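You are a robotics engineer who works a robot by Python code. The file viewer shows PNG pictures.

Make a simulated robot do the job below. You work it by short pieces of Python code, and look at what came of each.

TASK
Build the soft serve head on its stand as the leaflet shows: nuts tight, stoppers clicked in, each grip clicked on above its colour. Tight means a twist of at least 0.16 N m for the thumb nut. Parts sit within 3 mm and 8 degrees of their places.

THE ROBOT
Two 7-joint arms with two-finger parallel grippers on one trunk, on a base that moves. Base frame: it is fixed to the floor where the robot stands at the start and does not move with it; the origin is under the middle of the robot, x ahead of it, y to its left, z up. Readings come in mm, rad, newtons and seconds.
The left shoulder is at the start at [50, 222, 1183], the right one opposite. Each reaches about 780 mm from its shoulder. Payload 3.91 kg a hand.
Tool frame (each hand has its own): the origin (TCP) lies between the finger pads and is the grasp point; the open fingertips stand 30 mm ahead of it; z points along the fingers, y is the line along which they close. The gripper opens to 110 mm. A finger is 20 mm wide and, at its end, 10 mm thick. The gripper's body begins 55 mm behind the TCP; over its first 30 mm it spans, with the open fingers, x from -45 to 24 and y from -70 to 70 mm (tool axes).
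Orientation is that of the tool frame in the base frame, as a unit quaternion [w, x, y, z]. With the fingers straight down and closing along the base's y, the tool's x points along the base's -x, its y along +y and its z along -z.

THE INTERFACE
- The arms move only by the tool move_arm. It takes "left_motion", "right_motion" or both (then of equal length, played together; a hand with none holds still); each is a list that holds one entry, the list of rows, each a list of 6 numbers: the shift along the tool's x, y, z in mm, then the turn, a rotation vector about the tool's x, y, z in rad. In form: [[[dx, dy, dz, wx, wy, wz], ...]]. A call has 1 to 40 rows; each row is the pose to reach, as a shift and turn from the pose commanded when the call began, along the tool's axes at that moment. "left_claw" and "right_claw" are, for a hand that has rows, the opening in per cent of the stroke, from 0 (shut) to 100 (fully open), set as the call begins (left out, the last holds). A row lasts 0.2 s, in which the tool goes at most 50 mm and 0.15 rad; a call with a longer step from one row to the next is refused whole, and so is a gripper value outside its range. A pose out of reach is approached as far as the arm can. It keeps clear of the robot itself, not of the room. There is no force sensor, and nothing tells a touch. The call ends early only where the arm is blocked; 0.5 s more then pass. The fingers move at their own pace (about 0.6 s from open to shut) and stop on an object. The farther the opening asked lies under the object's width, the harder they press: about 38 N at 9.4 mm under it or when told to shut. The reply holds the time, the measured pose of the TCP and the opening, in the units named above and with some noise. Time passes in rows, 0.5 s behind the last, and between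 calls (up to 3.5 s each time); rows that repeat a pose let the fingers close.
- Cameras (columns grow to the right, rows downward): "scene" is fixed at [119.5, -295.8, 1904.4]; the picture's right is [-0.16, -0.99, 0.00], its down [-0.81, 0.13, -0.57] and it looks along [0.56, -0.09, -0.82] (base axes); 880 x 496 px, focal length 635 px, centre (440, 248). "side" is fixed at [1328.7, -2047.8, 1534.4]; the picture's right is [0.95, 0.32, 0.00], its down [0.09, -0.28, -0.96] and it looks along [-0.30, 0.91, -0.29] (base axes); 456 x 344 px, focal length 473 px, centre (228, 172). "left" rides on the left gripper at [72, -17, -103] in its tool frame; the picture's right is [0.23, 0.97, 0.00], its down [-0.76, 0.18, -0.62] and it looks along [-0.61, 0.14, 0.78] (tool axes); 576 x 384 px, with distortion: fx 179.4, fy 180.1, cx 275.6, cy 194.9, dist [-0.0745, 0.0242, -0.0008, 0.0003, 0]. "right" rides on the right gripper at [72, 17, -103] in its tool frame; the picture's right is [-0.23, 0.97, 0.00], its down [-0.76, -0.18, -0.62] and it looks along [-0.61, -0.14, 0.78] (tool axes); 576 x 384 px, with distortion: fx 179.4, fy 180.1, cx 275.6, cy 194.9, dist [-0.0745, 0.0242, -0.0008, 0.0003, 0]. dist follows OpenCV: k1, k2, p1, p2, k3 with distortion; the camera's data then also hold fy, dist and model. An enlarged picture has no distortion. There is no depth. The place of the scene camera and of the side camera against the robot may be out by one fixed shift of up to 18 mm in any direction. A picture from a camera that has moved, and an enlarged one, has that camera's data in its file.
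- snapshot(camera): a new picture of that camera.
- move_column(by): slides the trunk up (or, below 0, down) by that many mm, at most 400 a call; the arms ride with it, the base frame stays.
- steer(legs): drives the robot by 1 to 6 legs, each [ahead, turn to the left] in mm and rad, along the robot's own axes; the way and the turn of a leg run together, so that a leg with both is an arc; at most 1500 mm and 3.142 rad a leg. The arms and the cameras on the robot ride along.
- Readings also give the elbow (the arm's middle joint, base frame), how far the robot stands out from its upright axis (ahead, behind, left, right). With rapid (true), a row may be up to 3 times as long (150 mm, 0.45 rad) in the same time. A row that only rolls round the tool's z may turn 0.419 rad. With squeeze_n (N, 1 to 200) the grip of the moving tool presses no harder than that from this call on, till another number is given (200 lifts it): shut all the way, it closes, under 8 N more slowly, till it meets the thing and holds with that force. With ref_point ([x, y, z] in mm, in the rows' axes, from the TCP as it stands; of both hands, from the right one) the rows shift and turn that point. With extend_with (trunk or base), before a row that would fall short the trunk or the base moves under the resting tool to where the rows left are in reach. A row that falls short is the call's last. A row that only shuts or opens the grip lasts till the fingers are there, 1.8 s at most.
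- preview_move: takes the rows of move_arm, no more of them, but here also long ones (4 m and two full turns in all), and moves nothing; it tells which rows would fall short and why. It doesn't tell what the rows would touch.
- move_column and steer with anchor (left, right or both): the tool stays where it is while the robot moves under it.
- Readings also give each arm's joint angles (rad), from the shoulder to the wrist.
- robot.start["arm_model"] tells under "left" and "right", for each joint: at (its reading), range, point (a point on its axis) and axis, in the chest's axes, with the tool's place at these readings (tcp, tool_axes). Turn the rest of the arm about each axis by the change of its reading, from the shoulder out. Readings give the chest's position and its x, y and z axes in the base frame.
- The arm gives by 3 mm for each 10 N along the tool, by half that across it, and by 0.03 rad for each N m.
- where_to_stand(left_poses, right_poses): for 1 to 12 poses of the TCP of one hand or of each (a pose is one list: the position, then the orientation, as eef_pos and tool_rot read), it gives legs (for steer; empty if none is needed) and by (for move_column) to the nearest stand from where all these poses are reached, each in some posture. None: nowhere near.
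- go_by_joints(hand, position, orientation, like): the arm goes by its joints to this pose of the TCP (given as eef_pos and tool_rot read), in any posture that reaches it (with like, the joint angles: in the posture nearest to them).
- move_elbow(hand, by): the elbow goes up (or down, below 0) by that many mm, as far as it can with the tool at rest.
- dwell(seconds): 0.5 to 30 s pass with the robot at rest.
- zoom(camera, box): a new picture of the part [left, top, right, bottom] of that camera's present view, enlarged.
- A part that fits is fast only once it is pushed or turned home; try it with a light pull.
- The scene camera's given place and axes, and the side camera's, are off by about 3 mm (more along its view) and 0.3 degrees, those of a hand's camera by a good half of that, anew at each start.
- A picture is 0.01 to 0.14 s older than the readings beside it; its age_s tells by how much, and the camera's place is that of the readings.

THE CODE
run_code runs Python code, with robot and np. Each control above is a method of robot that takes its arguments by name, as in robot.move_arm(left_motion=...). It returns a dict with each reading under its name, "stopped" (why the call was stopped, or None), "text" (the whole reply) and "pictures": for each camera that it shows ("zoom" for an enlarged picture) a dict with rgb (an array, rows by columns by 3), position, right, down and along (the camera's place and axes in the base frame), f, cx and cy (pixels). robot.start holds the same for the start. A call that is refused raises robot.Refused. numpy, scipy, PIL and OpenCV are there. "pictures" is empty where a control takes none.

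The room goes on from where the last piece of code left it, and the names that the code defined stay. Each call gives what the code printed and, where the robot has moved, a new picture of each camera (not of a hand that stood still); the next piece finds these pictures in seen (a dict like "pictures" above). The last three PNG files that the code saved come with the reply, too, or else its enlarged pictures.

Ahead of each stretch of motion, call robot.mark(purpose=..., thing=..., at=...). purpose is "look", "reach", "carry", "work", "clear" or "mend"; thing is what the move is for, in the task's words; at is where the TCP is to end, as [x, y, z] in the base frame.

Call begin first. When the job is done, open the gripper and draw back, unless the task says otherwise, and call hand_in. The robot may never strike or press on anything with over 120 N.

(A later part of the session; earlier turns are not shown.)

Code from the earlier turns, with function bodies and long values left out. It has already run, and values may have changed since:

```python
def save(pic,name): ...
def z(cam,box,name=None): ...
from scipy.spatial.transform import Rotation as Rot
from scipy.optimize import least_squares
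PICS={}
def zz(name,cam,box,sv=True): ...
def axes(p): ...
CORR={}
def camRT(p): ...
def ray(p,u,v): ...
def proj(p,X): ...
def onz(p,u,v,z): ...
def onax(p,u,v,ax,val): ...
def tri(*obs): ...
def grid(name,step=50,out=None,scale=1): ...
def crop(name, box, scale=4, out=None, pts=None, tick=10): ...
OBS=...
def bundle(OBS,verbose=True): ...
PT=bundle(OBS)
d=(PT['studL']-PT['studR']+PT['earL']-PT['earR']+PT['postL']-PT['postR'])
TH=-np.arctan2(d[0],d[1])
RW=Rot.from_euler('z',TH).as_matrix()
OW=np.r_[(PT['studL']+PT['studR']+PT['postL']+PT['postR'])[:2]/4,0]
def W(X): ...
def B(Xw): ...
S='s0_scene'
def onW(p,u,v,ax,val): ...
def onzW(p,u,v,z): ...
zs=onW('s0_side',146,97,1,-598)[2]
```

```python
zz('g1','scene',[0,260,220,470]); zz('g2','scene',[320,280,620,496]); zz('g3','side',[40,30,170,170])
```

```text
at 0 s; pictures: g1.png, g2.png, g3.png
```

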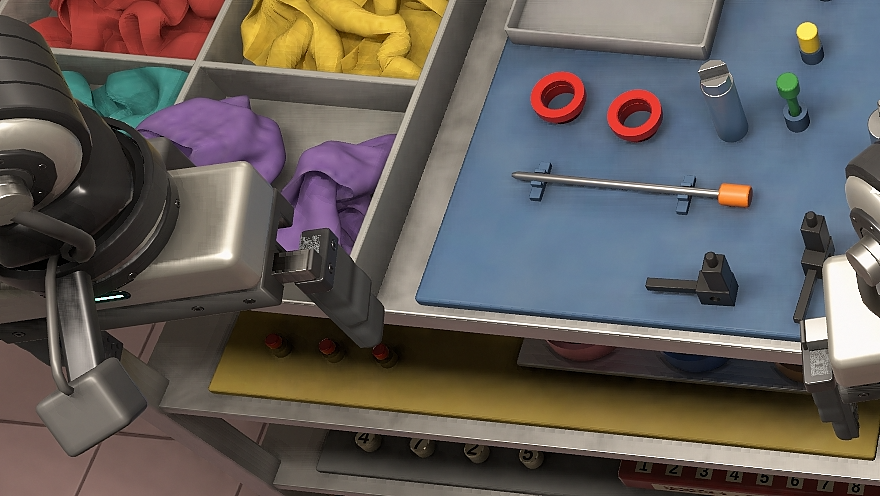

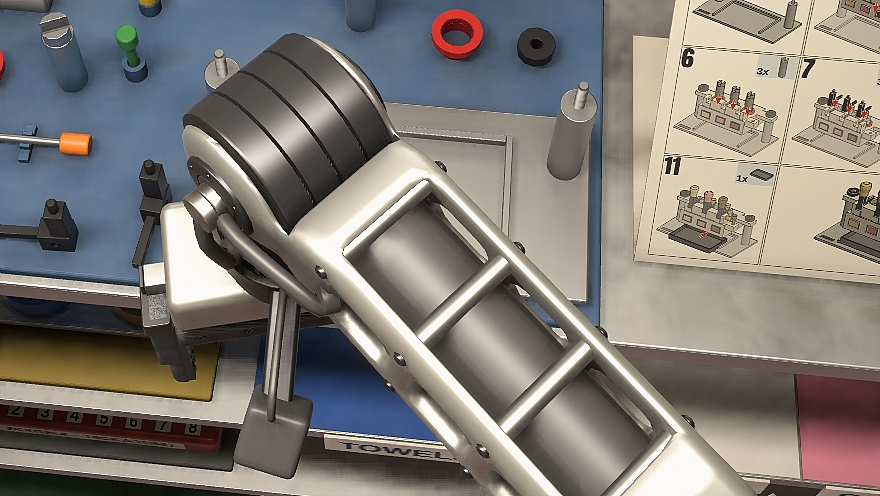

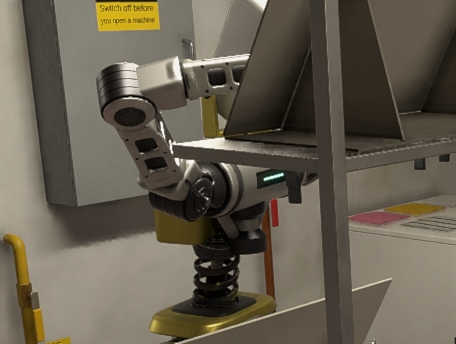

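```python
zt=964
for n,(u,v) in dict(BL=(218,86),BR=(662,121),FL=(182,320),FR=(651,358),b1=(282,194),b1l=(239,194),b1r=(324,194),b2=(429,206),b3=(577,218),eL1=(66,103),eL2=(56,168),eL3=(211,113),eR1=(810,162),eR2=(808,229),
  holeL_l=(90,139),holeL_r=(116,139),stop_l=(352,126),stop_r=(376,126),lugbL=(211,313),lugbL2=(240,316),lugbR=(627,346),lugbR2=(595,344),blk1a=(289,320),blk1b=(393,327),blk2a=(441,332),blk2b=(546,340),stop1=(243,321),stop1b=(287,324)).items(): print(n,onzW('s2',u,v,zt))
xf=onzW('s2',182,320,zt)[0]
print('front bottom',onW('s2',187,408,0,xf),onW('s2',637,445,0,xf), 'line',onW('s2',187,398,0,xf))
print('ear bottom',onW('s2',57,190,0,onzW('s2',56,168,zt)[0]))
xl=onzW('s2',289,320,zt)[0]
print('lug top',onW('s2',208,258,0,xl),onW('s2',289,263,0,xl),onW('s2',551,283,0,xl),onW('s2',632,292,0,xl))
zl=onW('s2',289,263,0,xl)[2]
for u,v in [(217,200),(248,202),(294,207),(400,214),(448,218),(553,226),(604,231),(634,233)]: print(onzW('s2',u,v,zl))
for u,v in [(657,283),(747,290),(745,349),(655,342),(708,316),(695,316),(722,316)]: print('tab',onzW('s2',u,v,969))
zz('sd3','side',[196,160,272,217]); zz('s4','scene',[410,205,515,265])
```

```text
BL [269.37  85.87 964.  ]
BR [269.81 -83.65 964.  ]
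FL [159.77  85.54 964.  ]
FR [160.67 -84.33 964.  ]
b1 [220.45  55.8  964.  ]
b1l [218.79  71.76 964.  ]
b1r [222.07  40.23 964.  ]
b2 [220.53   0.81 964.  ]
b3 [220.66 -54.25 964.  ]
eL1 [255.14 142.43 964.  ]
eL2 [223.85 141.5  964.  ]
eL3 [256.01  86.9  964.  ]
eR1 [ 255.9  -139.75  964.  ]
eR2 [ 224.41 -139.51  964.  ]
holeL_l [238.85 130.81 964.  ]
holeL_r [239.86 121.05 964.  ]
stop_l [255.28  33.01 964.  ]
stop_r [256.22  23.97 964.  ]
lugbL [163.93  75.46 964.  ]
lugbL2 [163.7   64.83 964.  ]
lugbR [165.01 -75.5  964.  ]
lugbR2 [164.7  -63.98 964.  ]
blk1a [163.78  46.94 964.  ]
blk1b [164.6    9.16 964.  ]
blk2a [164.2   -8.31 964.  ]
blk2b [164.62 -46.29 964.  ]
stop1 [161.61  63.48 964.  ]
stop1b [161.95  47.47 964.  ]
front bottom [159.77  85.79 905.83] [159.77 -84.   907.36] line [159.77  85.54 912.72]
ear bottom [223.85 142.08 950.3 ]
lug top [163.78  75.51 998.16] [163.78  46.63 999.26] [ 163.78  -45.97 1000.5 ] [163.78 -74.51 999.19]
[188.82  75.35 999.26]
[189.08  64.19 999.26]
[188.55  47.56 999.26]
[189.36   9.55 999.26]
[189.35  -7.65 999.26]
[189.67 -45.14 999.26]
[189.33 -63.32 999.26]
[189.55 -73.98 999.26]
tab [190.45 -84.76 969.  ]
tab [ 190.69 -117.38  969.  ]
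tab [ 164.61 -117.37  969.  ]
tab [164.33 -85.17 969.  ]
tab [ 177.7 -103.7  969. ]
tab [177.21 -99.03 969.  ]
tab [ 178.22 -108.72  969.  ]
at 0 s; pictures: sd3.png, s4.png
```

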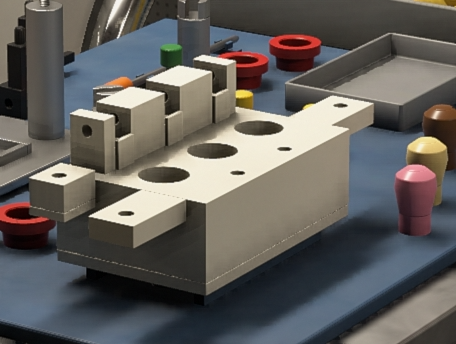

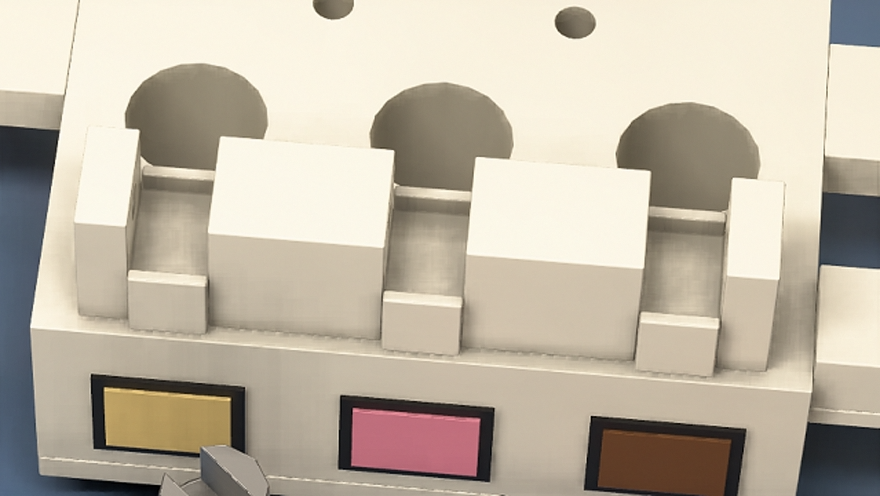

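```python
zz('rb2','right',[140,0,440,200]); zz('lb2','left',[200,0,576,250]); zz('sb2','side',[40,240,190,344])
```

```text
at 0 s; pictures: rb2.png, lb2.png, sb2.png
```

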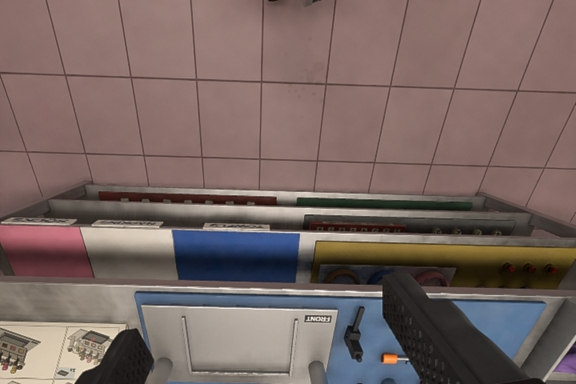

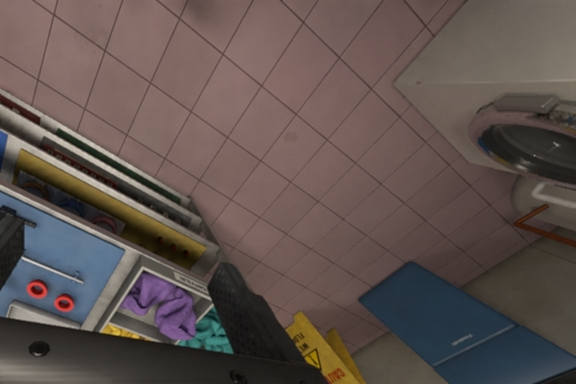

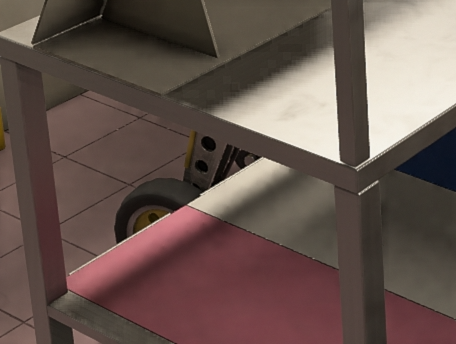

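```python
for zc in (100,200,400,600): print(zc,onz('rb',257,40,zc),onz('rb',312,43,zc))
print('wheel side', onax('sb2',160,180,1,-250), onax('sb2',115,228,1,-250),onax('sb2',152,222,1,-250), onax('sb2',195,135,1,-230),onax('sb2',258,160,1,-200))
print(tri(('rb',257,40),('sb2',205,222)))
print('edge', onzW('r1',200,28,888),onzW('r1',500,33,888), onzW('rb2',300,284,888))
for (u,v) in [(300,240),(300,210),(300,188)]: print(onW('rb2',u,v,0,-135))
# mat height from holders etc
print('nutL',W(tri(('s3',129,86),('sd2',437,110))[0]),tri(('s3',129,86),('sd2',437,110))[1])
print('pistonC',W(tri(('s3',162,80),('sd2',374,46))[0]))
print('levC peg',W(tri(('s3',337,57),('sd2',376,84))[0]))
print('brown',W(tri(('s3',565,184),('sd2',296,127))[0]))
print('cream',W(tri(('s3',750,146),('sd2',284,152))[0]))
print('pink',W(tri(('s2',149,66),('sd2',275,173))[0]))
print('pistonB',W(tri(('s1',438,123),('sd2',105,43))[0]))
print('green',W(tri(('s1',546,135),('sd2',88,82))[0]))
print('yel1',W(tri(('s1',575,61),('sd2',143,116))[0]))
print('mat corner',W(tri(('s2',822,119),('sd2',141,334))[0]),W(tri(('s1',9,452),('l1',504,196))[0]))
print('tray',W(tri(('s1',137,57),('sd2',257,72))[0]),W(tri(('s3',18,297),('sd2',341,85))[0]),W(tri(('s3',414,329),('sd2',263,125))[0]),W(tri(('s1',426,82),('sd2',177,110))[0]))
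```

```text
100 [  79.52 -185.19  100.  ] [116.38 -50.3  100.  ]
200 [  96.49 -192.48  200.  ] [130.36 -68.53 200.  ]
400 [ 130.43 -207.07  400.  ] [ 158.31 -105.01  400.  ]
600 [ 164.36 -221.66  600.  ] [ 186.27 -141.48  600.  ]
wheel side [  10.3  -250.    258.22] [ -90.23 -250.    146.24] [ -13.86 -250.    173.25] [  72.38 -230.    342.58] [ 169.34 -200.    297.08]
(array([  75.05, -198.02,  159.97]), array([16.81, 16.81]))
edge [-131.67  -99.12  888.  ] [-133.78   86.73  888.  ] [-137.31   85.7   888.  ]
[-135.    106.62  671.07]
[-135.    131.03  415.07]
[-135.    161.59   94.45]
nutL [304.82 435.69 907.94] [0.35 0.35]
pistonC [255.98 392.47 974.87]
levC peg [287.98 334.87 957.09]
brown [254.07 241.15 933.62]
cream [279.8  172.07 933.89]
pink [300.75 118.08 934.01]
pistonB [ 36.85 258.27 976.23]
green [ 49.44 210.03 951.39]
yel1 [109.74 210.39 927.62]
mat corner [ 336.65 -152.25  891.38] [-122.18  450.95  892.38]
tray [ 97.5  449.97 910.16] [193.66 448.43 911.64] [193.36 290.86 912.27] [ 98.17 291.1  910.74]
at 0 s; pictures: none, as the robot has not moved
```

```python
for (u,v) in [(75,161),(123,157),(100,168),(102,150)]: print(onz('s0_side',u,v,830),onax('s0_side',u,v,1,0))
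AM=robot.start['arm_model']
def rotm(a,t):
    a=np.array(a,float);a/=np.linalg.norm(a);K=np.array([[0,-a[2],a[1]],[a[2],0,-a[0]],[-a[1],a[0],0]])
    return np.eye(3)+np.sin(t)*K+(1-np.cos(t))*K@K
def fk(h,q,full=False):
    m=AM[h];R=np.eye(3);t=np.zeros(3);pts=[];axs=[]
    for i in range(7):
        p=np.array(m['point'][i]);pts.append(R@p+t);axs.append(R@np.array(m['axis'][i]))
        Ri=rotm(m['axis'][i],q[i]-m['at'][i]);t=t+R@(p-Ri@p);R=R@Ri
    P=R@np.array(m['tcp'])+t;Rt=R@np.array(m['tool_axes']).T
    return (P,Rt,np.array(pts),np.array(axs)) if full else (P,Rt)
def ik(h,P,Rt,q0,it=60):
    q=np.array(q0,float);lo,hi=np.array(AM[h]['range']).T
    for _ in range(it):
        p,R,pts,axs=fk(h,q,True)
        e=np.r_[P-p,200*Rot.from_matrix(Rt@R.T).as_rotvec()]
        if np.linalg.norm(e)<.3:break
        J=np.r_[np.cross(axs,p-pts).T,200*axs.T]
        dq=J.T@np.linalg.solve(J@J.T+100*np.eye(6),e); dq*=min(1,.3/np.abs(dq).max())
        q=np.clip(q+dq,lo+.02,hi-.02)
    return q,np.linalg.norm(e)
m=AM['right'];pp=np.array(m['point']);print(np.linalg.norm(pp[3]-pp[1]),np.linalg.norm(pp[5]-pp[3]),np.linalg.norm(np.array(m['tcp'])-pp[5]))
for q4 in (0.035,0.3,0.6,1,1.5,2,2.5):
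    q=np.array(m['at']);q[3]=q4;P,R,pts,_=fk('right',q,True);print(q4,np.linalg.norm(pts[5]-pts[1]))
zz('hip','side',[55,90,145,180])
```

```text
[-257.02   67.68  830.  ] [-206.01   -0.    852.5 ]
[-48.85 223.16 830.  ] [ 87.26   0.   899.1 ]
[-49.95  -7.28 830.  ] [-54.9    0.   827.49]
[-251.52  325.49  830.  ] [-33.69   0.   926.44]
298.27698536762773 288.7474155728498 190.00013157890183
0.035 586.269729247582
0.3 585.0629536992415
0.6 571.330845200583
1 533.1632640229515
1.5 455.8355315161706
2 350.1879612763722
2.5 222.81958654624694
at 0 s; pictures: hip.png
```

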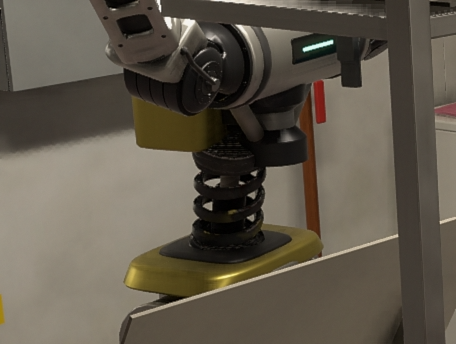

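```python
L=[]
for i in range(6):
    r=robot.snapshot(camera='right'); p=r['pictures']['right']
    L.append(np.r_[p['position'],p['along']*1000])
print(r.keys()); print(r['text']); print(np.array(L))
def qt(R):
    x,y,zq,w=Rot.from_matrix(R).as_quat(); return [w,x,y,zq]
def Rq(q): return Rot.from_quat([q[1],q[2],q[3],q[0]]).as_matrix()
RDOWN=np.diag([-1.,1,-1])
def ori(yaw=0,tilt=0,az=0):
    # in W: fingers down, rolled by yaw (deg, about vertical), then leaned by tilt so that fingers point toward azimuth az
    Rz=Rot.from_euler('z',yaw,degrees=True).as_matrix()
    a=np.radians(az); Rt=rotm([np.sin(a),-np.cos(a),0],np.radians(tilt))
    return Rt@Rz@RDOWN
def pose7(Pw,Rw): return list(map(float,np.r_[B(Pw),qt(RW@Rw)]))
r=robot.where_to_stand(left_poses=[pose7([305,436,925],ori(0,15)),pose7([288,335,960],ori(0,15)),pose7([280,172,930],ori(0,20)),pose7([0,125,1040],ori()),pose7([-93,234,960],ori())],right_poses=[pose7([220,0,975],ori()),pose7([-63,-256,1050],ori(90)),pose7([0,-125,1040],ori())])
print(r)
```

```text
dict_keys(['stopped', 'text', 'taken', 'pictures'])
taken
[[ 289.4 -275.7 1332.6  606.7 -141.5 -782.2]
 [ 289.4 -275.7 1332.6  606.7 -141.5 -782.2]
 [ 289.4 -275.7 1332.6  606.7 -141.5 -782.2]
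 [ 289.4 -275.7 1332.6  606.7 -141.5 -782.2]
 [ 289.4 -275.7 1332.6  606.7 -141.5 -782.2]
 [ 289.4 -275.7 1332.6  606.7 -141.5 -782.2]]
{'stopped': None, 'text': 'legs: None\nby: None', 'legs': None, 'by': None, 'pictures': {}}
at 0 s; pictures: scene, side
```

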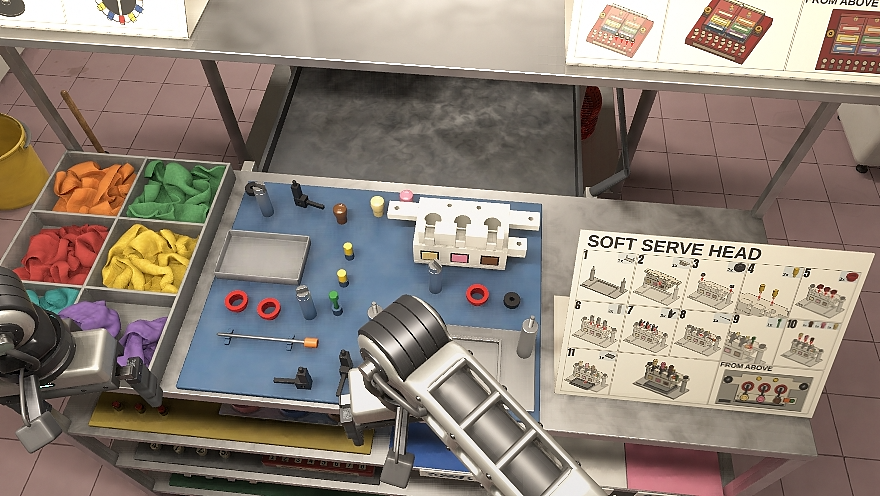

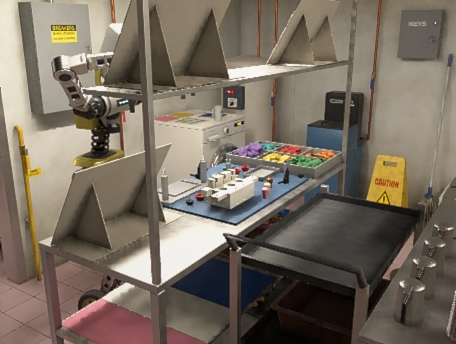

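```python
def legs_end(legs,x=0,y=0,h=0):
    for a,t in legs:
        if abs(t)<1e-6: x+=a*np.cos(h);y+=a*np.sin(h)
        else: x+=a/t*(np.sin(h+t)-np.sin(h));y+=-a/t*(np.cos(h+t)-np.cos(h));h+=t
    return x,y,h
def wts(l=None,r_=None):
    kw={}
    if l: kw['left_poses']=[pose7(*a) for a in l]
    if r_: kw['right_poses']=[pose7(*a) for a in r_]
    r=robot.where_to_stand(**kw)
    if r['legs'] is None: print('none');return
    x,y,h=legs_end(r['legs']); print(r['legs'],r['by'],'->W',W([x,y,0]),np.degrees(h-TH))
wts(r_=[([220,0,975],ori())])
wts(r_=[([0,-125,1040],ori())])
wts(r_=[([-63,-256,1050],ori(90))])
wts(r_=[([-63,-256,1050],ori(-90))])
for t in (0,15,30,45): wts(l=[([305,436,925],ori(0,t))])
for t in (0,15,30,45): wts(l=[([301,118,925],ori(0,t))])
```

```text
[[0.0, -0.321], [237.2, 0.0], [0.0, 0.845]] 0.0 ->W [-439.52  200.67    0.  ] 44.859765051411166
[[150.0, 0.0]] 0.0 ->W [-531.27  253.79    0.  ] 14.836776586556029
[[0.0, -0.785], [106.1, 0.0], [0.0, 0.785]] 0.0 ->W [-584.51  162.11    0.  ] 14.836776586556029
[[0.0, -0.785], [106.1, 0.0], [0.0, 0.785]] 0.0 ->W [-584.51  162.11    0.  ] 14.836776586556029
[[0.0, 0.644], [375.0, 0.0], [0.0, -2.215]] 0.0 ->W [-444.03  509.82    0.  ] -75.17489302849629
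[[0.0, 0.644], [375.0, 0.0], [0.0, -2.215]] -100.0 ->W [-444.03  509.82    0.  ] -75.17489302849629
[[0.0, -0.321], [237.2, 0.0], [0.0, -0.726]] -100.0 ->W [-439.52  200.67    0.  ] -45.15190456364116
[[225.0, 0.0], [0.0, -1.047]] 0.0 ->W [-458.77  273.      0.  ] -45.15190456364116
[[0.0, -0.321], [237.2, 0.0], [0.0, -1.25]] 0.0 ->W [-439.52  200.67    0.  ] -75.1748930284963
[[0.0, -0.321], [237.2, 0.0], [0.0, -1.25]] -100.0 ->W [-439.52  200.67    0.  ] -75.1748930284963
[[0.0, -1.107], [335.4, 0.0], [0.0, 0.059]] -100.0 ->W [-454.42  -36.17    0.  ] -45.209200343154244
[[0.0, -0.983], [270.4, 0.0], [0.0, -0.065]] 0.0 ->W [-473.7    36.26    0.  ] -45.209200343154244
at 0 s; pictures: scene, side
```

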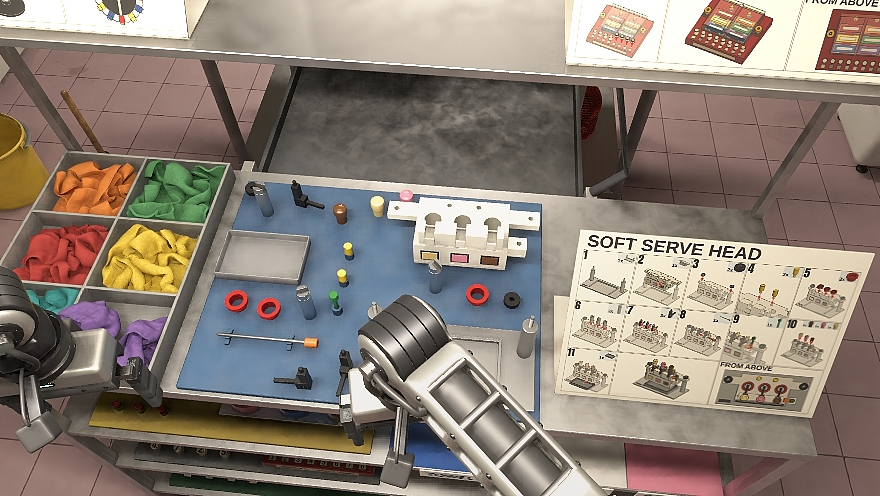

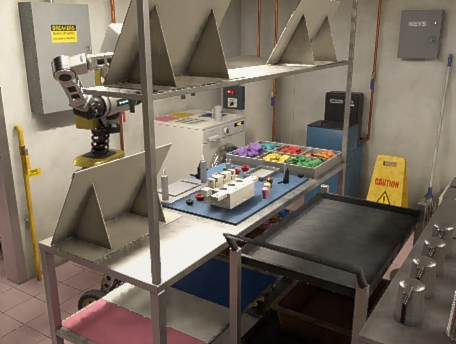

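```python
for x in (120,160,190,220,250,280):
    print(x,end=' '); wts(l=[([x,372,975],ori())],r_=[([x,-72,975],ori())])
```

```text
120 [[0.0, -0.321], [237.2, 0.0], [0.0, 0.059]] 0.0 ->W [-439.52  200.67    0.  ] -0.1747176458715394
160 [[0.0, -0.321], [237.2, 0.0], [0.0, 0.059]] 0.0 ->W [-439.52  200.67    0.  ] -0.1747176458715394
190 none
220 none
250 none
280 none
at 0 s; pictures: scene, side
```

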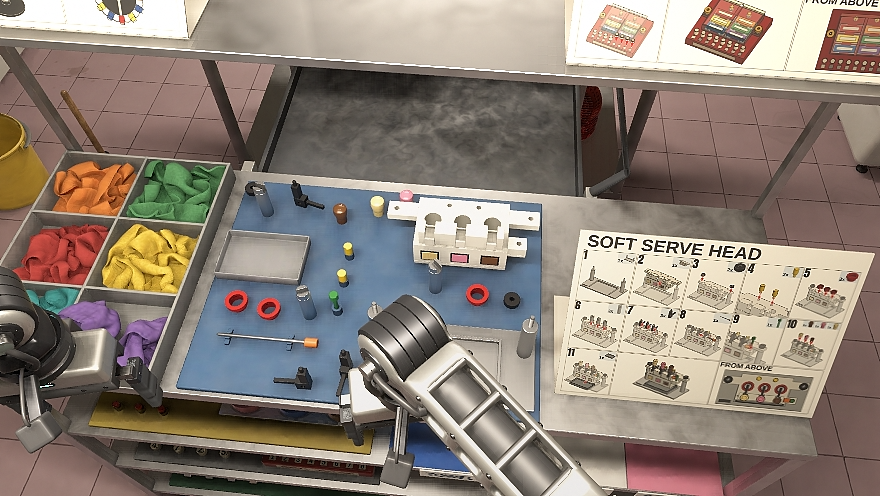

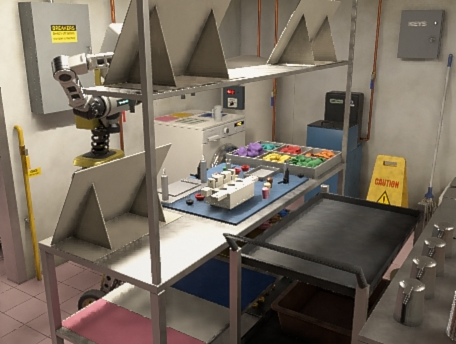

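```python
zz('rb3','right',[235,0,345,60]); zz('sb3','side',[60,265,150,335]); zz('lb3','left',[230,0,430,80])
```

```text
at 0 s; pictures: rb3.png, sb3.png, lb3.png
```

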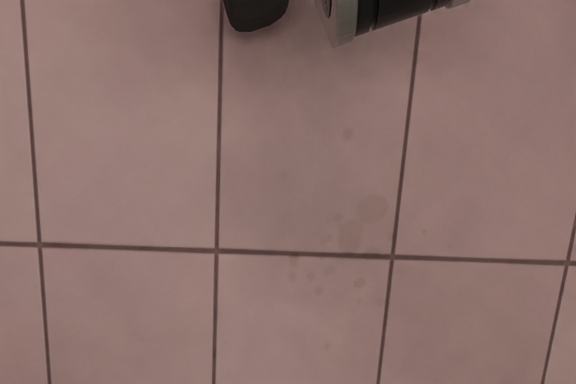

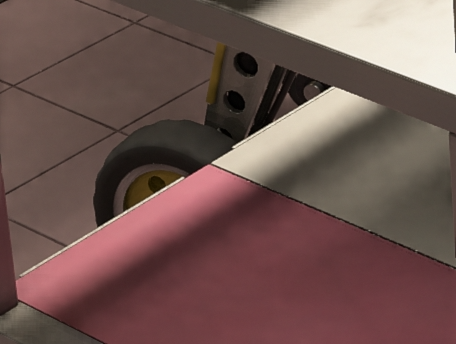

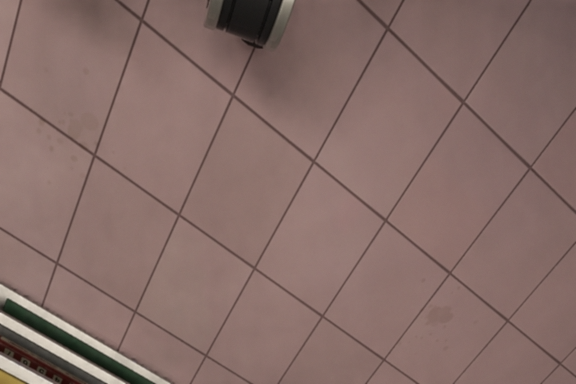

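```python
for zc in (200,300,400,500,600,700): print(zc,onz('rb',286,45,zc),onz('rb',337,33,zc),onz('lb3',277,48,zc),onz('lb3',207,25,zc))
```

```text
200 [ 119.63 -128.02  200.  ] [127.98 -11.02 200.  ] [ 99.45 203.84 200.  ] [101.96  90.62 200.  ]
300 [ 134.56 -141.    300.  ] [142.17 -34.33 300.  ] [122.59 188.77 300.  ] [124.89  85.43 300.  ]
400 [ 149.48 -153.99  400.  ] [156.35 -57.65 400.  ] [145.74 173.7  400.  ] [147.81  80.24 400.  ]
500 [ 164.41 -166.97  500.  ] [170.54 -80.96 500.  ] [168.88 158.63 500.  ] [170.73  75.06 500.  ]
600 [ 179.33 -179.96  600.  ] [ 184.73 -104.28  600.  ] [192.02 143.56 600.  ] [193.66  69.87 600.  ]
700 [ 194.26 -192.94  700.  ] [ 198.92 -127.6   700.  ] [215.16 128.49 700.  ] [216.58  64.68 700.  ]
at 0 s; pictures: none, as the robot has not moved
```

```python
zz('rf1','right',[120,155,240,255]); zz('rf2','right',[320,120,450,225]); zz('lf1','left',[100,120,240,225]); zz('lf2','left',[310,160,450,285],sv=False)
def toolframe(h,rd):
    return np.array(rd[h+'_eef_pos'],float),Rq(rd[h+'_tool_rot'])
P,R=toolframe('right',robot.start)
def onT(p,u,v,ax,val,P,R):
    c,d=ray(p,u,v); c=(c-P)@R; d=d@R; return c+d*(val-c[ax])/d[ax]
for uv in [(138,243),(425,200),(118,287),(447,253)]: print(onT('s0_right',*uv,0,24,P,R),onT('s0_right',*uv,2,-55,P,R))
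```

```text
[ 24.   -58.81 -55.19] [ 23.8  -59.12 -55.  ]
[ 24.    59.15 -56.55] [ 22.33  60.57 -55.  ]
[ 24.   -53.44 -75.29] [ -13.09 -105.8   -55.  ]
[ 24.    52.49 -76.68] [-17.73  82.23 -55.  ]
at 0 s; pictures: rf1.png, rf2.png, lf1.png
```

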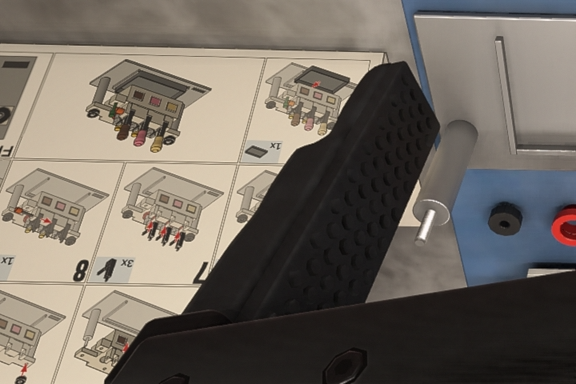

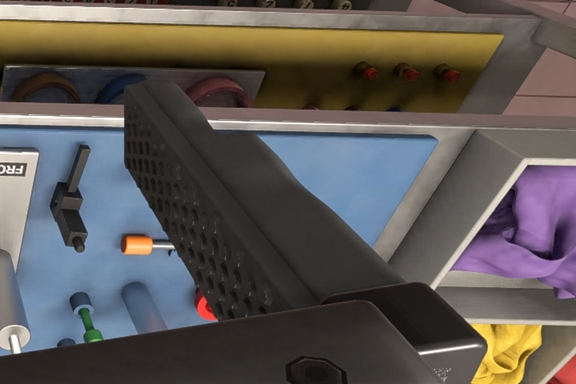

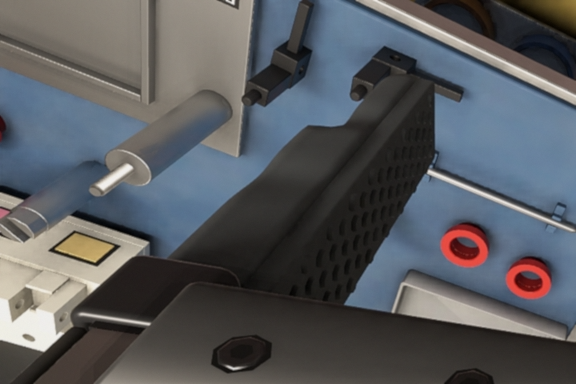

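```python
print('inner +', [onT('rf2',*uv,1,54.8,P,R) for uv in [(125,88),(124,163),(218,320),(290,308)]])
print('inner -', [onT('rf1',*uv,1,-54.8,P,R) for uv in [(403,62),(439,125),(366,303),(250,318)]])
print('outer +', [onT('rf2',*uv,0,10,P,R) for uv in [(125,88),(148,83),(176,84),(213,129),(256,133),(303,185),(400,283)]])
print('outer -', [onT('rf1',*uv,0,10,P,R) for uv in [(403,62),(388,62),(368,72),(320,143),(299,150),(262,205),(182,313)]])
```

```text
inner + [array([10.36, 54.8 , 29.19]), array([-8.85, 54.8 , 29.84]), array([ -9.07,  54.8 , -24.7 ]), array([ 10.32,  54.8 , -42.8 ])]
inner - [array([ 12.72, -54.8 ,  24.68]), array([ -5.72, -54.8 ,  25.45]), array([ -6.68, -54.8 , -27.26]), array([ 13.44, -54.8 , -45.45])]
outer + [array([10.  , 55.01, 29.93]), array([10.  , 59.92, 29.98]), array([10.  , 64.68, 26.71]), array([10.  , 63.98,  5.35]), array([10.  , 69.7 ,  1.02]), array([ 10.  ,  68.93, -16.94]), array([ 10.  ,  68.75, -41.21])]
outer - [array([ 10.  , -58.  ,  30.35]), array([ 10.  , -62.39,  32.01]), array([ 10.  , -66.45,  29.04]), array([ 10.  , -67.02,   2.17]), array([ 10.  , -71.23,   1.1 ]), array([ 10.  , -71.14, -15.05]), array([ 10.  , -72.44, -38.94])]
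at 0 s; pictures: none, as the robot has not moved
```

```python
RD=robot.start; CMD={}; LOG=[]
def meas(h,rd=None):
    rd=rd or RD
    return W(rd[h+'_eef_pos']),RW.T@Rq(rd[h+'_tool_rot'])
def resync(hs=('left','right')):
    for h in hs: CMD[h]=meas(h)
resync()
def ang(R): return Rot.from_matrix(R).as_rotvec()
def upd(r):
    global RD
    RD=dict(RD); RD.update({k:v for k,v in r.items() if k!='pictures'})
    LOG.append({k:v for k,v in r.items() if k!='pictures'})
    if r.get('stopped'): print('STOPPED:',r['stopped'])
def show(h):
    P,R=meas(h); Pc,Rc=CMD[h]
    print(h,'W',P,'err',P-Pc,'rot err(deg)',np.degrees(ang(R@Rc.T)),'w',RD[h+'_width'],'q',np.array(RD[h+'_joint angles']),'elb',W(RD[h+'_elbow']).round(),'chest z',RD['chest position'][2],'t',RD['time'])
def mark(purpose,thing,atW): robot.mark(purpose=purpose,thing=thing,at=[float(round(x,1)) for x in B(atW)])
def biarc(x0,y0,h0,x1,y1,h1):
    f=lambda v:np.array(legs_end([[v[0],v[1]],[v[0],h1-h0-v[1]]],x0,y0,h0)[:2])-[x1,y1]
    s=least_squares(f,[np.hypot(x1-x0,y1-y0)/2,.01]).x
    return [[float(s[0]),float(s[1])],[float(s[0]),float(h1-h0-s[1])]]
tg=B([-392,160,0]); legs=biarc(0,0,0,tg[0],tg[1],TH+np.radians(5)); print(legs)
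mark('reach','head body',[220,0,975])
r=robot.steer(legs=legs); upd(r); print(r['text']); resync()
x,y,h=RD['robot x, y, heading']; print(W([x,y,0]),np.degrees(h-TH)); show('left'); show('right'); print(r['pictures'].keys())
```

```text
[[148.25730560973048, -0.8164363096824226], [148.25730560973048, 0.644752170463931]]
STOPPED: stopped in leg 2: the robot was blocked (the scanner: something stands in the base's way); the commanded pose is now the measured one
time: 8.3
left_eef_pos: [666.7, -204.5, 1240.8]
left_tool_rot: [0.0, 0.146, 0.989, 0.0]
left_width: 109.7
left_joint angles: [2.19, 0.269, -1.646, 1.286, -1.016, 1.819, -2.075]
left_elbow: [592.1, 61.4, 1348.7]
right_eef_pos: [496.8, -506.9, 1229.1]
right_tool_rot: [0.0, 0.146, 0.989, 0.0]
right_width: 109.6
right_joint angles: [-0.265, 2.281, 0.672, 1.785, -0.833, 1.681, -2.545]
right_elbow: [221.6, -579.0, 1377.4]
trunk travel left (down, up): [-425.0, 57.0]
robot x, y, heading: [235.1, -121.4, -0.296]
stands out: [484.0, 293.0, 346.0, 514.0]
chest position: [233.5, -122.6, 1183.4]
chest axes: [[0.9573, -0.2891, 0.0], [0.2891, 0.9573, 0.0], [0.0, 0.0, 1.0]]
stopped in leg 2: the robot was blocked (the scanner: something stands in the base's way); the commanded pose is now the measured one
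[-417.92  158.23    0.  ] -2.122774149316337
left W [  20.57  188.42 1240.8 ] err [0. 0. 0.] rot err(deg) [0. 0. 0.] w 109.7 q [ 2.19  0.27 -1.65  1.29 -1.02  1.82 -2.08] elb [-120.  426. 1349.] chest z 1183.4 t 8.3
right W [ -66.23 -147.4  1229.1 ] err [0. 0. 0.] rot err(deg) [0. 0. 0.] w 109.6 q [-0.27  2.28  0.67  1.78 -0.83  1.68 -2.54] elb [-314. -288. 1377.] chest z 1183.4 t 8.3
dict_keys([])
at 8 s; pictures: scene, right, left, side
```

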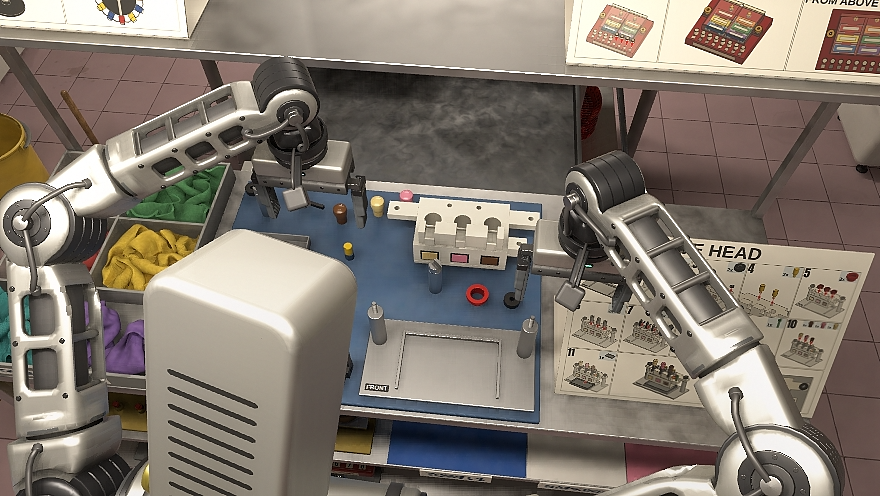

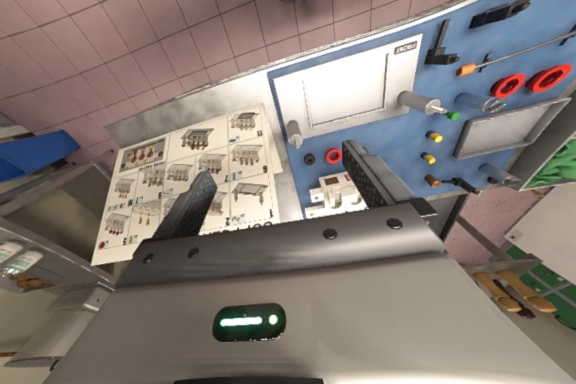

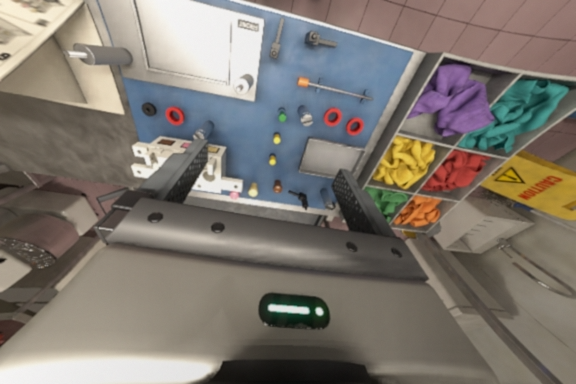

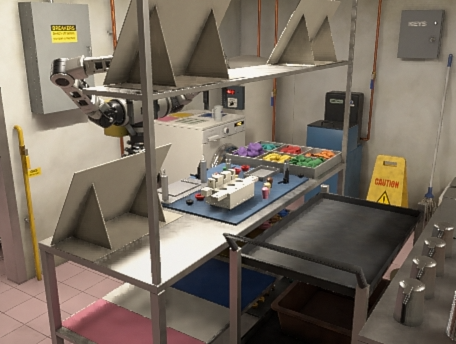

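```python
zz('s5','scene',[355,295,545,415]); zz('r3','right',[275,20,465,170]); zz('l2','left',[125,0,290,130])
```

```text
at 8 s; pictures: s5.png, r3.png, l2.png
```

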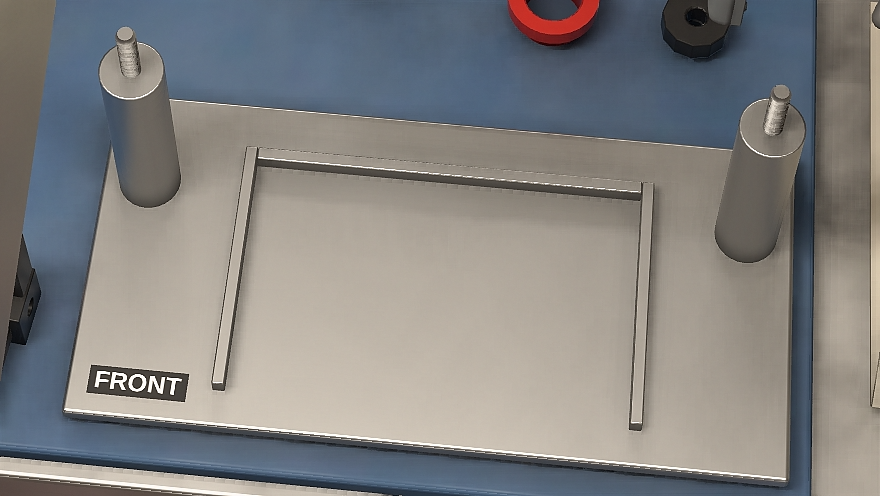

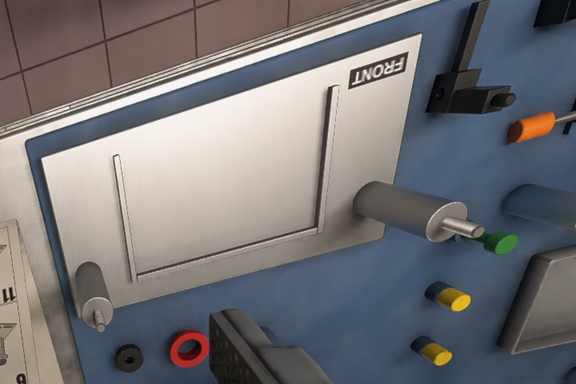

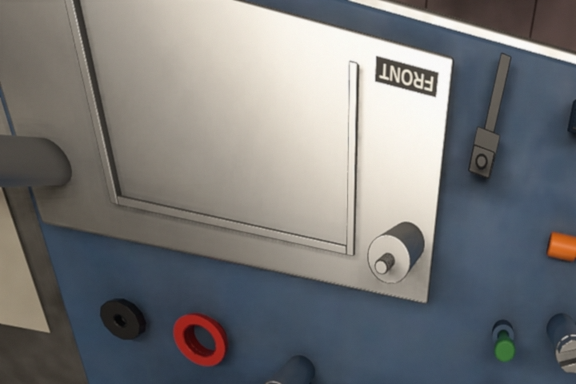

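```python
zz('l3','left',[255,10,385,140]); zz('l4','left',[215,125,365,220]); zz('r4','right',[410,70,560,200])
```

```text
at 8 s; pictures: l3.png, l4.png, r4.png
```

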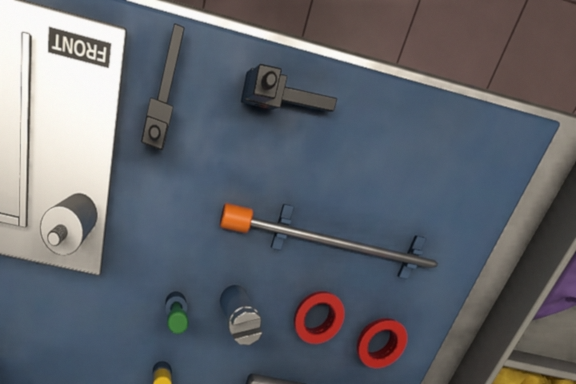

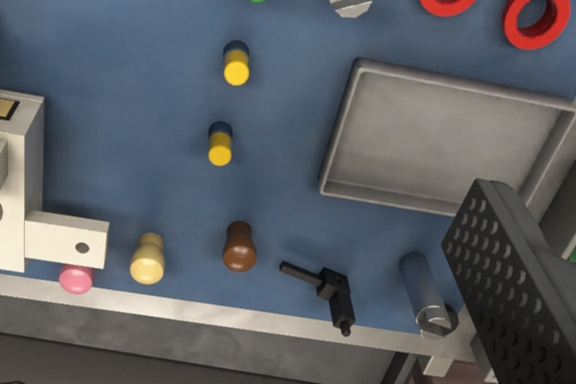

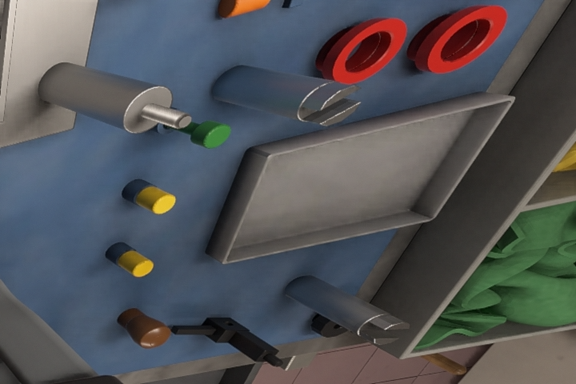

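```python
for k,p in PICS.items():
    if p['cam'] in('left','right'): p['shot']=(p['cam'],tuple(np.round(p['position'],1)))
SHOT={}
def camRT(p):
    R=axes(p); c=np.array(p['position'],float)
    k=p.get('cam')
    if k in CORR:
        sh,rv=CORR[k]
        if k in('left','right'): c=c+R.T@np.array(sh)
        else: c=c+np.array(sh)
        R=Rot.from_rotvec(rv).as_matrix()@R
    s=p.get('shot')
    if s in SHOT:
        sh,rv=SHOT[s]; c=c+sh; R=Rot.from_rotvec(rv).as_matrix()@R
    return R,c
def zz(name,cam,box,sv=True):
    r=robot.zoom(camera=cam,box=[int(round(b)) for b in box]); p=dict(r['pictures']['zoom']); p['cam']=cam
    if cam in('left','right'):
        p['shot']=(cam,tuple(np.round(p['position'],1))); p['tool']=meas(cam); p['width']=RD[cam+'_width']
    PICS[name]=p
    if sv: save(p,name+'.png')
    return p
def add(n,*o): OBS.setdefault(n,[]).extend(o)
OBS['earR']=[o for o in OBS['earR'] if o[0]!='l0']
add('studL',('s5',125,34),('r3',478,232),('l2',381,267),('l3',54,238),('r4',184,121))
add('studR',('s5',781,92),('r3',101,327))
add('postL',('s5',131,70),('r3',447,222),('l2',388,259),('l3',61,231),('r4',148,110))
add('postR',('s5',773,128),('r3',97,313))
add('nutR',('r3',129,359),('l2',121,320))
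add('sealR',('r3',190,349),('l2',199,341))
add('fl',('r3',421,34),('l2',453,59),('l3',126,28),('s5',64,409))
add('fr',('r3',41,157),('s5',787,479),('r1',133,77),('r0',47,74))
add('railL',('r3',334,86),('l2',354,62),('l3',26,32),('s5',218,383))
add('railR',('r3',116,155),('s5',635,424),('r1',229,101),('r0',136,98))
add('railBR',('r3',132,282),('s5',654,183),('l2',110,204))
add('railBL',('r3',325,233),('s5',247,147),('l2',354,255),('r1',481,241),('r2',137,241))
add('levB',('r3',510,100),('l2',481,161),('l3',154,132))
add('levA',('l3',270,79))
add('seal1',('l3',383,344),('r4',462,40))
add('seal2',('l3',320,318),('r4',366,52))
add('rodtip',('l3',437,264))
add('green',('s1',546,135),('sd2',88,82),('r3',506,244),('l2',504,351),('l3',178,323),('r4',217,136))
add('yel1',('s1',575,61),('sd2',143,116),('r3',460,303),('l4',236,73),('r4',163,203))
add('yel2',('s3',602,377),('r3',442,358),('l4',220,155),('r4',143,268))
add('earL',('l4',82,248))
add('levC',('s3',337,56),('sd2',376,84),('l4',346,331),('r4',281,364))
add('brown',('s3',565,182),('sd2',296,126),('l4',240,260),('r4',160,336))
add('cream',('s3',750,144),('sd2',284,151),('l4',147,272))
add('trayFR',('s1',426,82),('sd2',177,110),('l4',357,59),('r4',268,154))
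add('trayFL',('s1',137,57),('sd2',257,72),('r4',513,97))
add('trayBR',('s3',414,329),('sd2',263,125),('l4',319,193),('r4',224,262))
add('trayBL',('s3',18,297),('sd2',341,85),('r4',433,220))
def bundle(OBS,verbose=True,TOBS=()):
    names=list(OBS)
    X0=np.array([tri(*OBS[n])[0] for n in names])
    shots=sorted({PICS[o[0]]['shot'] for n in names for o in OBS[n] if 'shot' in PICS[o[0]]})
    ns=len(shots); N=27+6*ns
    def setc(x):
        CORR['scene']=(x[0:3]+x[3:6],x[6:9]); CORR['side']=(x[0:3]+x[9:12],x[12:15])
        CORR['left']=(x[15:18],x[18:21]); CORR['right']=(x[21:24],x[24:27])
        for i,s in enumerate(shots): SHOT[s]=(x[27+6*i:30+6*i],x[30+6*i:33+6*i])
    sig=np.r_[[12]*3,[2.5]*3,[.004]*3,[3]*3,[.004]*3,[1.3]*3,[.003]*3,[1.3]*3,[.003]*3,np.tile([.3]*3+[.001]*3,ns)]
    byp={}
    for i,n in enumerate(names):
        for o in OBS[n]: byp.setdefault(o[0],[]).append((i,o[1],o[2]))
    byp={k:np.array(v) for k,v in byp.items()}
    def f(x):
        setc(x); X=x[N:].reshape(-1,3); r=[x[:N]/sig]
        for k,v in byp.items(): r.append((proj(k,X[v[:,0].astype(int)])-v[:,1:]).ravel()/0.8)
        return np.concatenate(r)
    s=least_squares(f,np.r_[np.zeros(N),X0.ravel()],loss='soft_l1',x_scale=np.r_[sig,np.ones(X0.size)],max_nfev=30)
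    setc(s.x); X=s.x[N:].reshape(-1,3)
    if verbose:
        for k,v in CORR.items(): print(k,v[0],np.degrees(v[1]))
        for k in shots: print(k[0],SHOT[k][0],np.degrees(SHOT[k][1]))
        for n,P in zip(names,X): 
            e=[np.linalg.norm(proj(o[0],P)-o[1:]) for o in OBS[n]]; print(n,W(P),'max err',round(max(e),1),OBS[n][int(np.argmax(e))][0])
    return dict(zip(names,X))
PT=bundle(OBS)
```

```text
scene [ 3.77  7.21 -3.98] [0.16 0.23 0.3 ]
side [ 4.34  5.99 -2.3 ] [ 0.14 -0.1  -0.06]
left [-0.39  0.17 -1.01] [ 0.16 -0.17 -0.13]
right [ 0.15 -0.06  1.1 ] [0.01 0.13 0.15]
left [ 0.07 -0.11  0.01] [-0.   -0.01 -0.  ]
left [-0.06  0.1   0.03] [ 0.01 -0.01 -0.01]
right [-0.    0.15  0.04] [ 0.01 -0.03  0.01]
right [-0.01 -0.16 -0.07] [-0.    0.05  0.  ]
nutR [ 100.38 -100.12  905.97] max err 1.4 r3
sealR [103.15 -37.68 908.6 ] max err 1.4 r1
studL [   1.59  125.16 1022.65] max err 1.0 sd1
studR [   2.36 -125.41 1023.23] max err 1.0 s0
postL [  1.41 125.02 994.21] max err 1.7 l0
postR [   1.25 -125.53  995.94] max err 1.7 s0
levB [-55.57 171.91 956.15] max err 2.4 l1
levA [-92.28 233.85 953.41] max err 2.4 s1
seal1 [ 45.53 393.21 905.61] max err 4.0 sd2
seal2 [ 36.41 331.45 905.42] max err 2.7 s1
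rodtip [-19.5  411.44 896.21] max err 1.3 l1
tabhole [ 179.44 -103.75  968.27] max err 1.3 sd1
earR [ 241.91 -124.15  962.98] max err 0.2 sd2
earL [241.04 126.39 962.88] max err 1.2 l4
stopR [257.75 -26.52 962.94] max err 0.4 sd2
stopL [257.46  28.73 962.98] max err 2.0 l0
fl [-102.37  143.64  896.67] max err 2.0 l0
railL [-88.17  83.1  903.56] max err 2.0 sd1
railBR [ 18.18 -85.97 906.94] max err 1.9 r1
fr [ -99.97 -145.11  894.71] max err 2.5 r3
railR [-87.12 -84.15 901.39] max err 2.4 s5
railBL [ 17.18  86.21 907.28] max err 2.2 s5
green [ 51.31 210.37 949.84] max err 0.8 l2
yel1 [111.67 210.39 924.74] max err 1.8 sd2
yel2 [172.26 211.6  923.43] max err 0.6 l4
levC [289.09 335.11 957.6 ] max err 2.3 sd2
brown [255.12 241.5  933.19] max err 4.5 r4
cream [281.39 172.31 933.49] max err 3.4 l4
trayFR [ 98.21 290.87 909.25] max err 8.2 l4
trayFL [ 98.84 450.53 908.23] max err 1.0 r4
trayBR [194.91 291.2  911.23] max err 1.4 l4
trayBL [194.52 448.43 910.53] max err 1.2 r4
at 8 s; pictures: none, as the robot has not moved
```

```python
def V2R(v):
    # v=[x,y,z,yaw,leanx,leany] deg; lean = direction the fingers point toward
    t=np.radians([v[5],-v[4],0.]); return Rot.from_rotvec(t).as_matrix()@Rot.from_euler('z',v[3],degrees=True).as_matrix()@RDOWN
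def R2V(P,R,yaw0=0):
    zc=R[:,2]; a=np.cross([0,0,-1.],zc); s=np.linalg.norm(a); t=np.arctan2(s,-zc[2]); rv=a/s*t if s>1e-9 else np.zeros(3)
    M=Rot.from_rotvec(-rv).as_matrix()@R@RDOWN; yaw=np.degrees(np.arctan2(M[1,0],M[0,0]))
    yaw+=360*np.round((yaw0-yaw)/360)
    return np.r_[P,yaw,-np.degrees(rv[1]),np.degrees(rv[0])]
YAW={'left':0,'right':0}
def cv(h): 
    v=R2V(*CMD[h],YAW[h]); YAW[h]=v[3]; return v
def mv(h): return R2V(*meas(h),YAW[h])
def full(w,prev):
    w=list(w); return np.array(w+list(prev[len(w):]),float)
def plan(h,wps,v=190,blend=35,acc=450,rollfast=False):
    pts=[cv(h)]
    for w in wps: pts.append(full(w,pts[-1]))
    vs=list(v) if np.ndim(v) else [v]*len(wps)
    bl=list(blend) if np.ndim(blend) else [blend]*len(wps)
    k=(2.0 if rollfast else 5.6)
    def dist(a,b): d=b-a; return max(np.linalg.norm(d[:3]),np.hypot(abs(d[3])*k,np.linalg.norm(d[4:])*5.6))
    Ls=[max(dist(a,b),1e-6) for a,b in zip(pts,pts[1:])]
    S=[pts[0]];Vm=[vs[0]];start=pts[0]
    for i in range(len(wps)):
        a,b=pts[i],pts[i+1]
        if i<len(wps)-1:
            r=min(bl[i],Ls[i]*.5,Ls[i+1]*.5); e=b+(a-b)*r/Ls[i]; nx=b+(pts[i+2]-b)*r/Ls[i+1]
        else: e=b
        for t in np.linspace(0,1,60)[1:]: S.append(start+(e-start)*t);Vm.append(vs[i])
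        if i<len(wps)-1:
            vb=min(max(vs[i],vs[i+1]),max(25,np.sqrt(acc*r)*1.3))
            for t in np.linspace(0,1,30)[1:]: S.append((1-t)**2*e+2*t*(1-t)*b+t*t*nx);Vm.append(vb)
            start=nx
    S=np.array(S);Vm=np.array(Vm,float);ds=np.array([max(dist(a,b),1e-9) for a,b in zip(S,S[1:])])
    Vm[0]=Vm[-1]=0
    for i in range(1,len(S)): Vm[i]=min(Vm[i],np.sqrt(Vm[i-1]**2+2*acc*ds[i-1]))
    for i in range(len(S)-2,-1,-1): Vm[i]=min(Vm[i],np.sqrt(Vm[i+1]**2+2*acc*ds[i]))
    T=np.r_[0,np.cumsum(2*ds/np.maximum(Vm[1:]+Vm[:-1],1e-6))]
    n=max(1,int(np.ceil(T[-1]/.2))); tt=np.linspace(0,T[-1],n+1)[1:]
    return [np.array([np.interp(t,T,S[:,j]) for j in range(6)]) for t in tt]
def torows(h,vs):
    P0,R0=CMD[h]
    return [[float(x) for x in np.r_[(v[:3]-P0)@R0,ang(R0.T@V2R(v))]] for v in vs]
def preview(h,vs):
    vs=list(vs)
    if len(vs)>40: vs=[vs[int(i)] for i in np.linspace(0,len(vs)-1,40)]
    r=robot.preview_move(**{h+'_motion':[torows(h,vs)]}); print('preview',h,r['text'])
def run(left=None,right=None,lw=None,rw=None,quiet=False,**kw):
    tr={k:list(v) for k,v in (('left',left),('right',right)) if v is not None}
    n=max(len(v) for v in tr.values())
    for k in tr: tr[k]+= [tr[k][-1]]*(n-len(tr[k]))
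    for s in range(0,n,40):
        a=dict(kw)
        for k,v in tr.items():
            a[k+'_motion']=[torows(k,v[s:s+40])]
            w={'left':lw,'right':rw}[k]
            if w is not None and s==0: a[k+'_claw']=float(np.clip(w/110*100,0,100))
        r=robot.move_arm(**a); upd(r)
        for k,v in tr.items():
            e=v[s:s+40][-1]; CMD[k]=(e[:3].copy(),V2R(e)); YAW[k]=e[3]
        if r.get('stopped'):
            print(r['text']); 
            for k in tr: show(k)
            if 'commanded pose is now the measured' in r['text']: resync(tuple(tr))
            raise RuntimeError('stopped')
    if not quiet:
        for k in tr: show(k)
    return r
def go(h,wps,w=None,v=190,blend=35,acc=450,rollfast=False,**kw):
    tr=plan(h,wps,v,blend,acc,rollfast)
    return run(**{h:tr,h[0]+'w':w},**kw)
def grip(h,w,**kw): return run(**{h:[cv(h)],h[0]+'w':w},**kw)
def base():
    x,y,h=RD['robot x, y, heading']; print('base W',W([x,y,0])[:2],'heading',np.degrees(h-TH),'out',RD['stands out'])
def steer(legs):
    r=robot.steer(legs=legs); upd(r); resync(); base(); return r
mark('reach','head body',[221,1,971])
steer([[0,float(np.radians(15))]]); show('right'); show('left')
tr=plan('right',[[85,-15,1085,0,0,0],[215,1,1035]],blend=60)
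print(len(tr)); preview('right',tr+[np.array([221,1,971,0,0,0.])])
```

```text
base W [-422.11  156.09] heading 13.404382098728972 out [484.0, 293.0, 346.0, 514.0]
right W [   0.76  -46.07 1230.1 ] err [0. 0. 0.] rot err(deg) [0. 0. 0.] w 109.6 q [-0.27  2.28  0.67  1.78 -0.83  1.68 -2.54] elb [-203. -248. 1376.] chest z 1183.4 t 9.9
left W [  -2.28  301.64 1243.6 ] err [0. 0. 0.] rot err(deg) [0. 0. 0.] w 109.7 q [ 2.19  0.27 -1.64  1.29 -1.02  1.82 -2.08] elb [-200.  497. 1351.] chest z 1183.4 t 9.9
11
preview right right hand would fall short: row 10, 11, 12 (row 10: joint 1, 2 at its end (1 is at the shoulder); short by 11.0 mm and 0.0 rad; another posture of the arm reaches the last pose; with extend_with the robot looks for a place from which the rows are in reach)
at 10 s; pictures: scene, right, left, side
```

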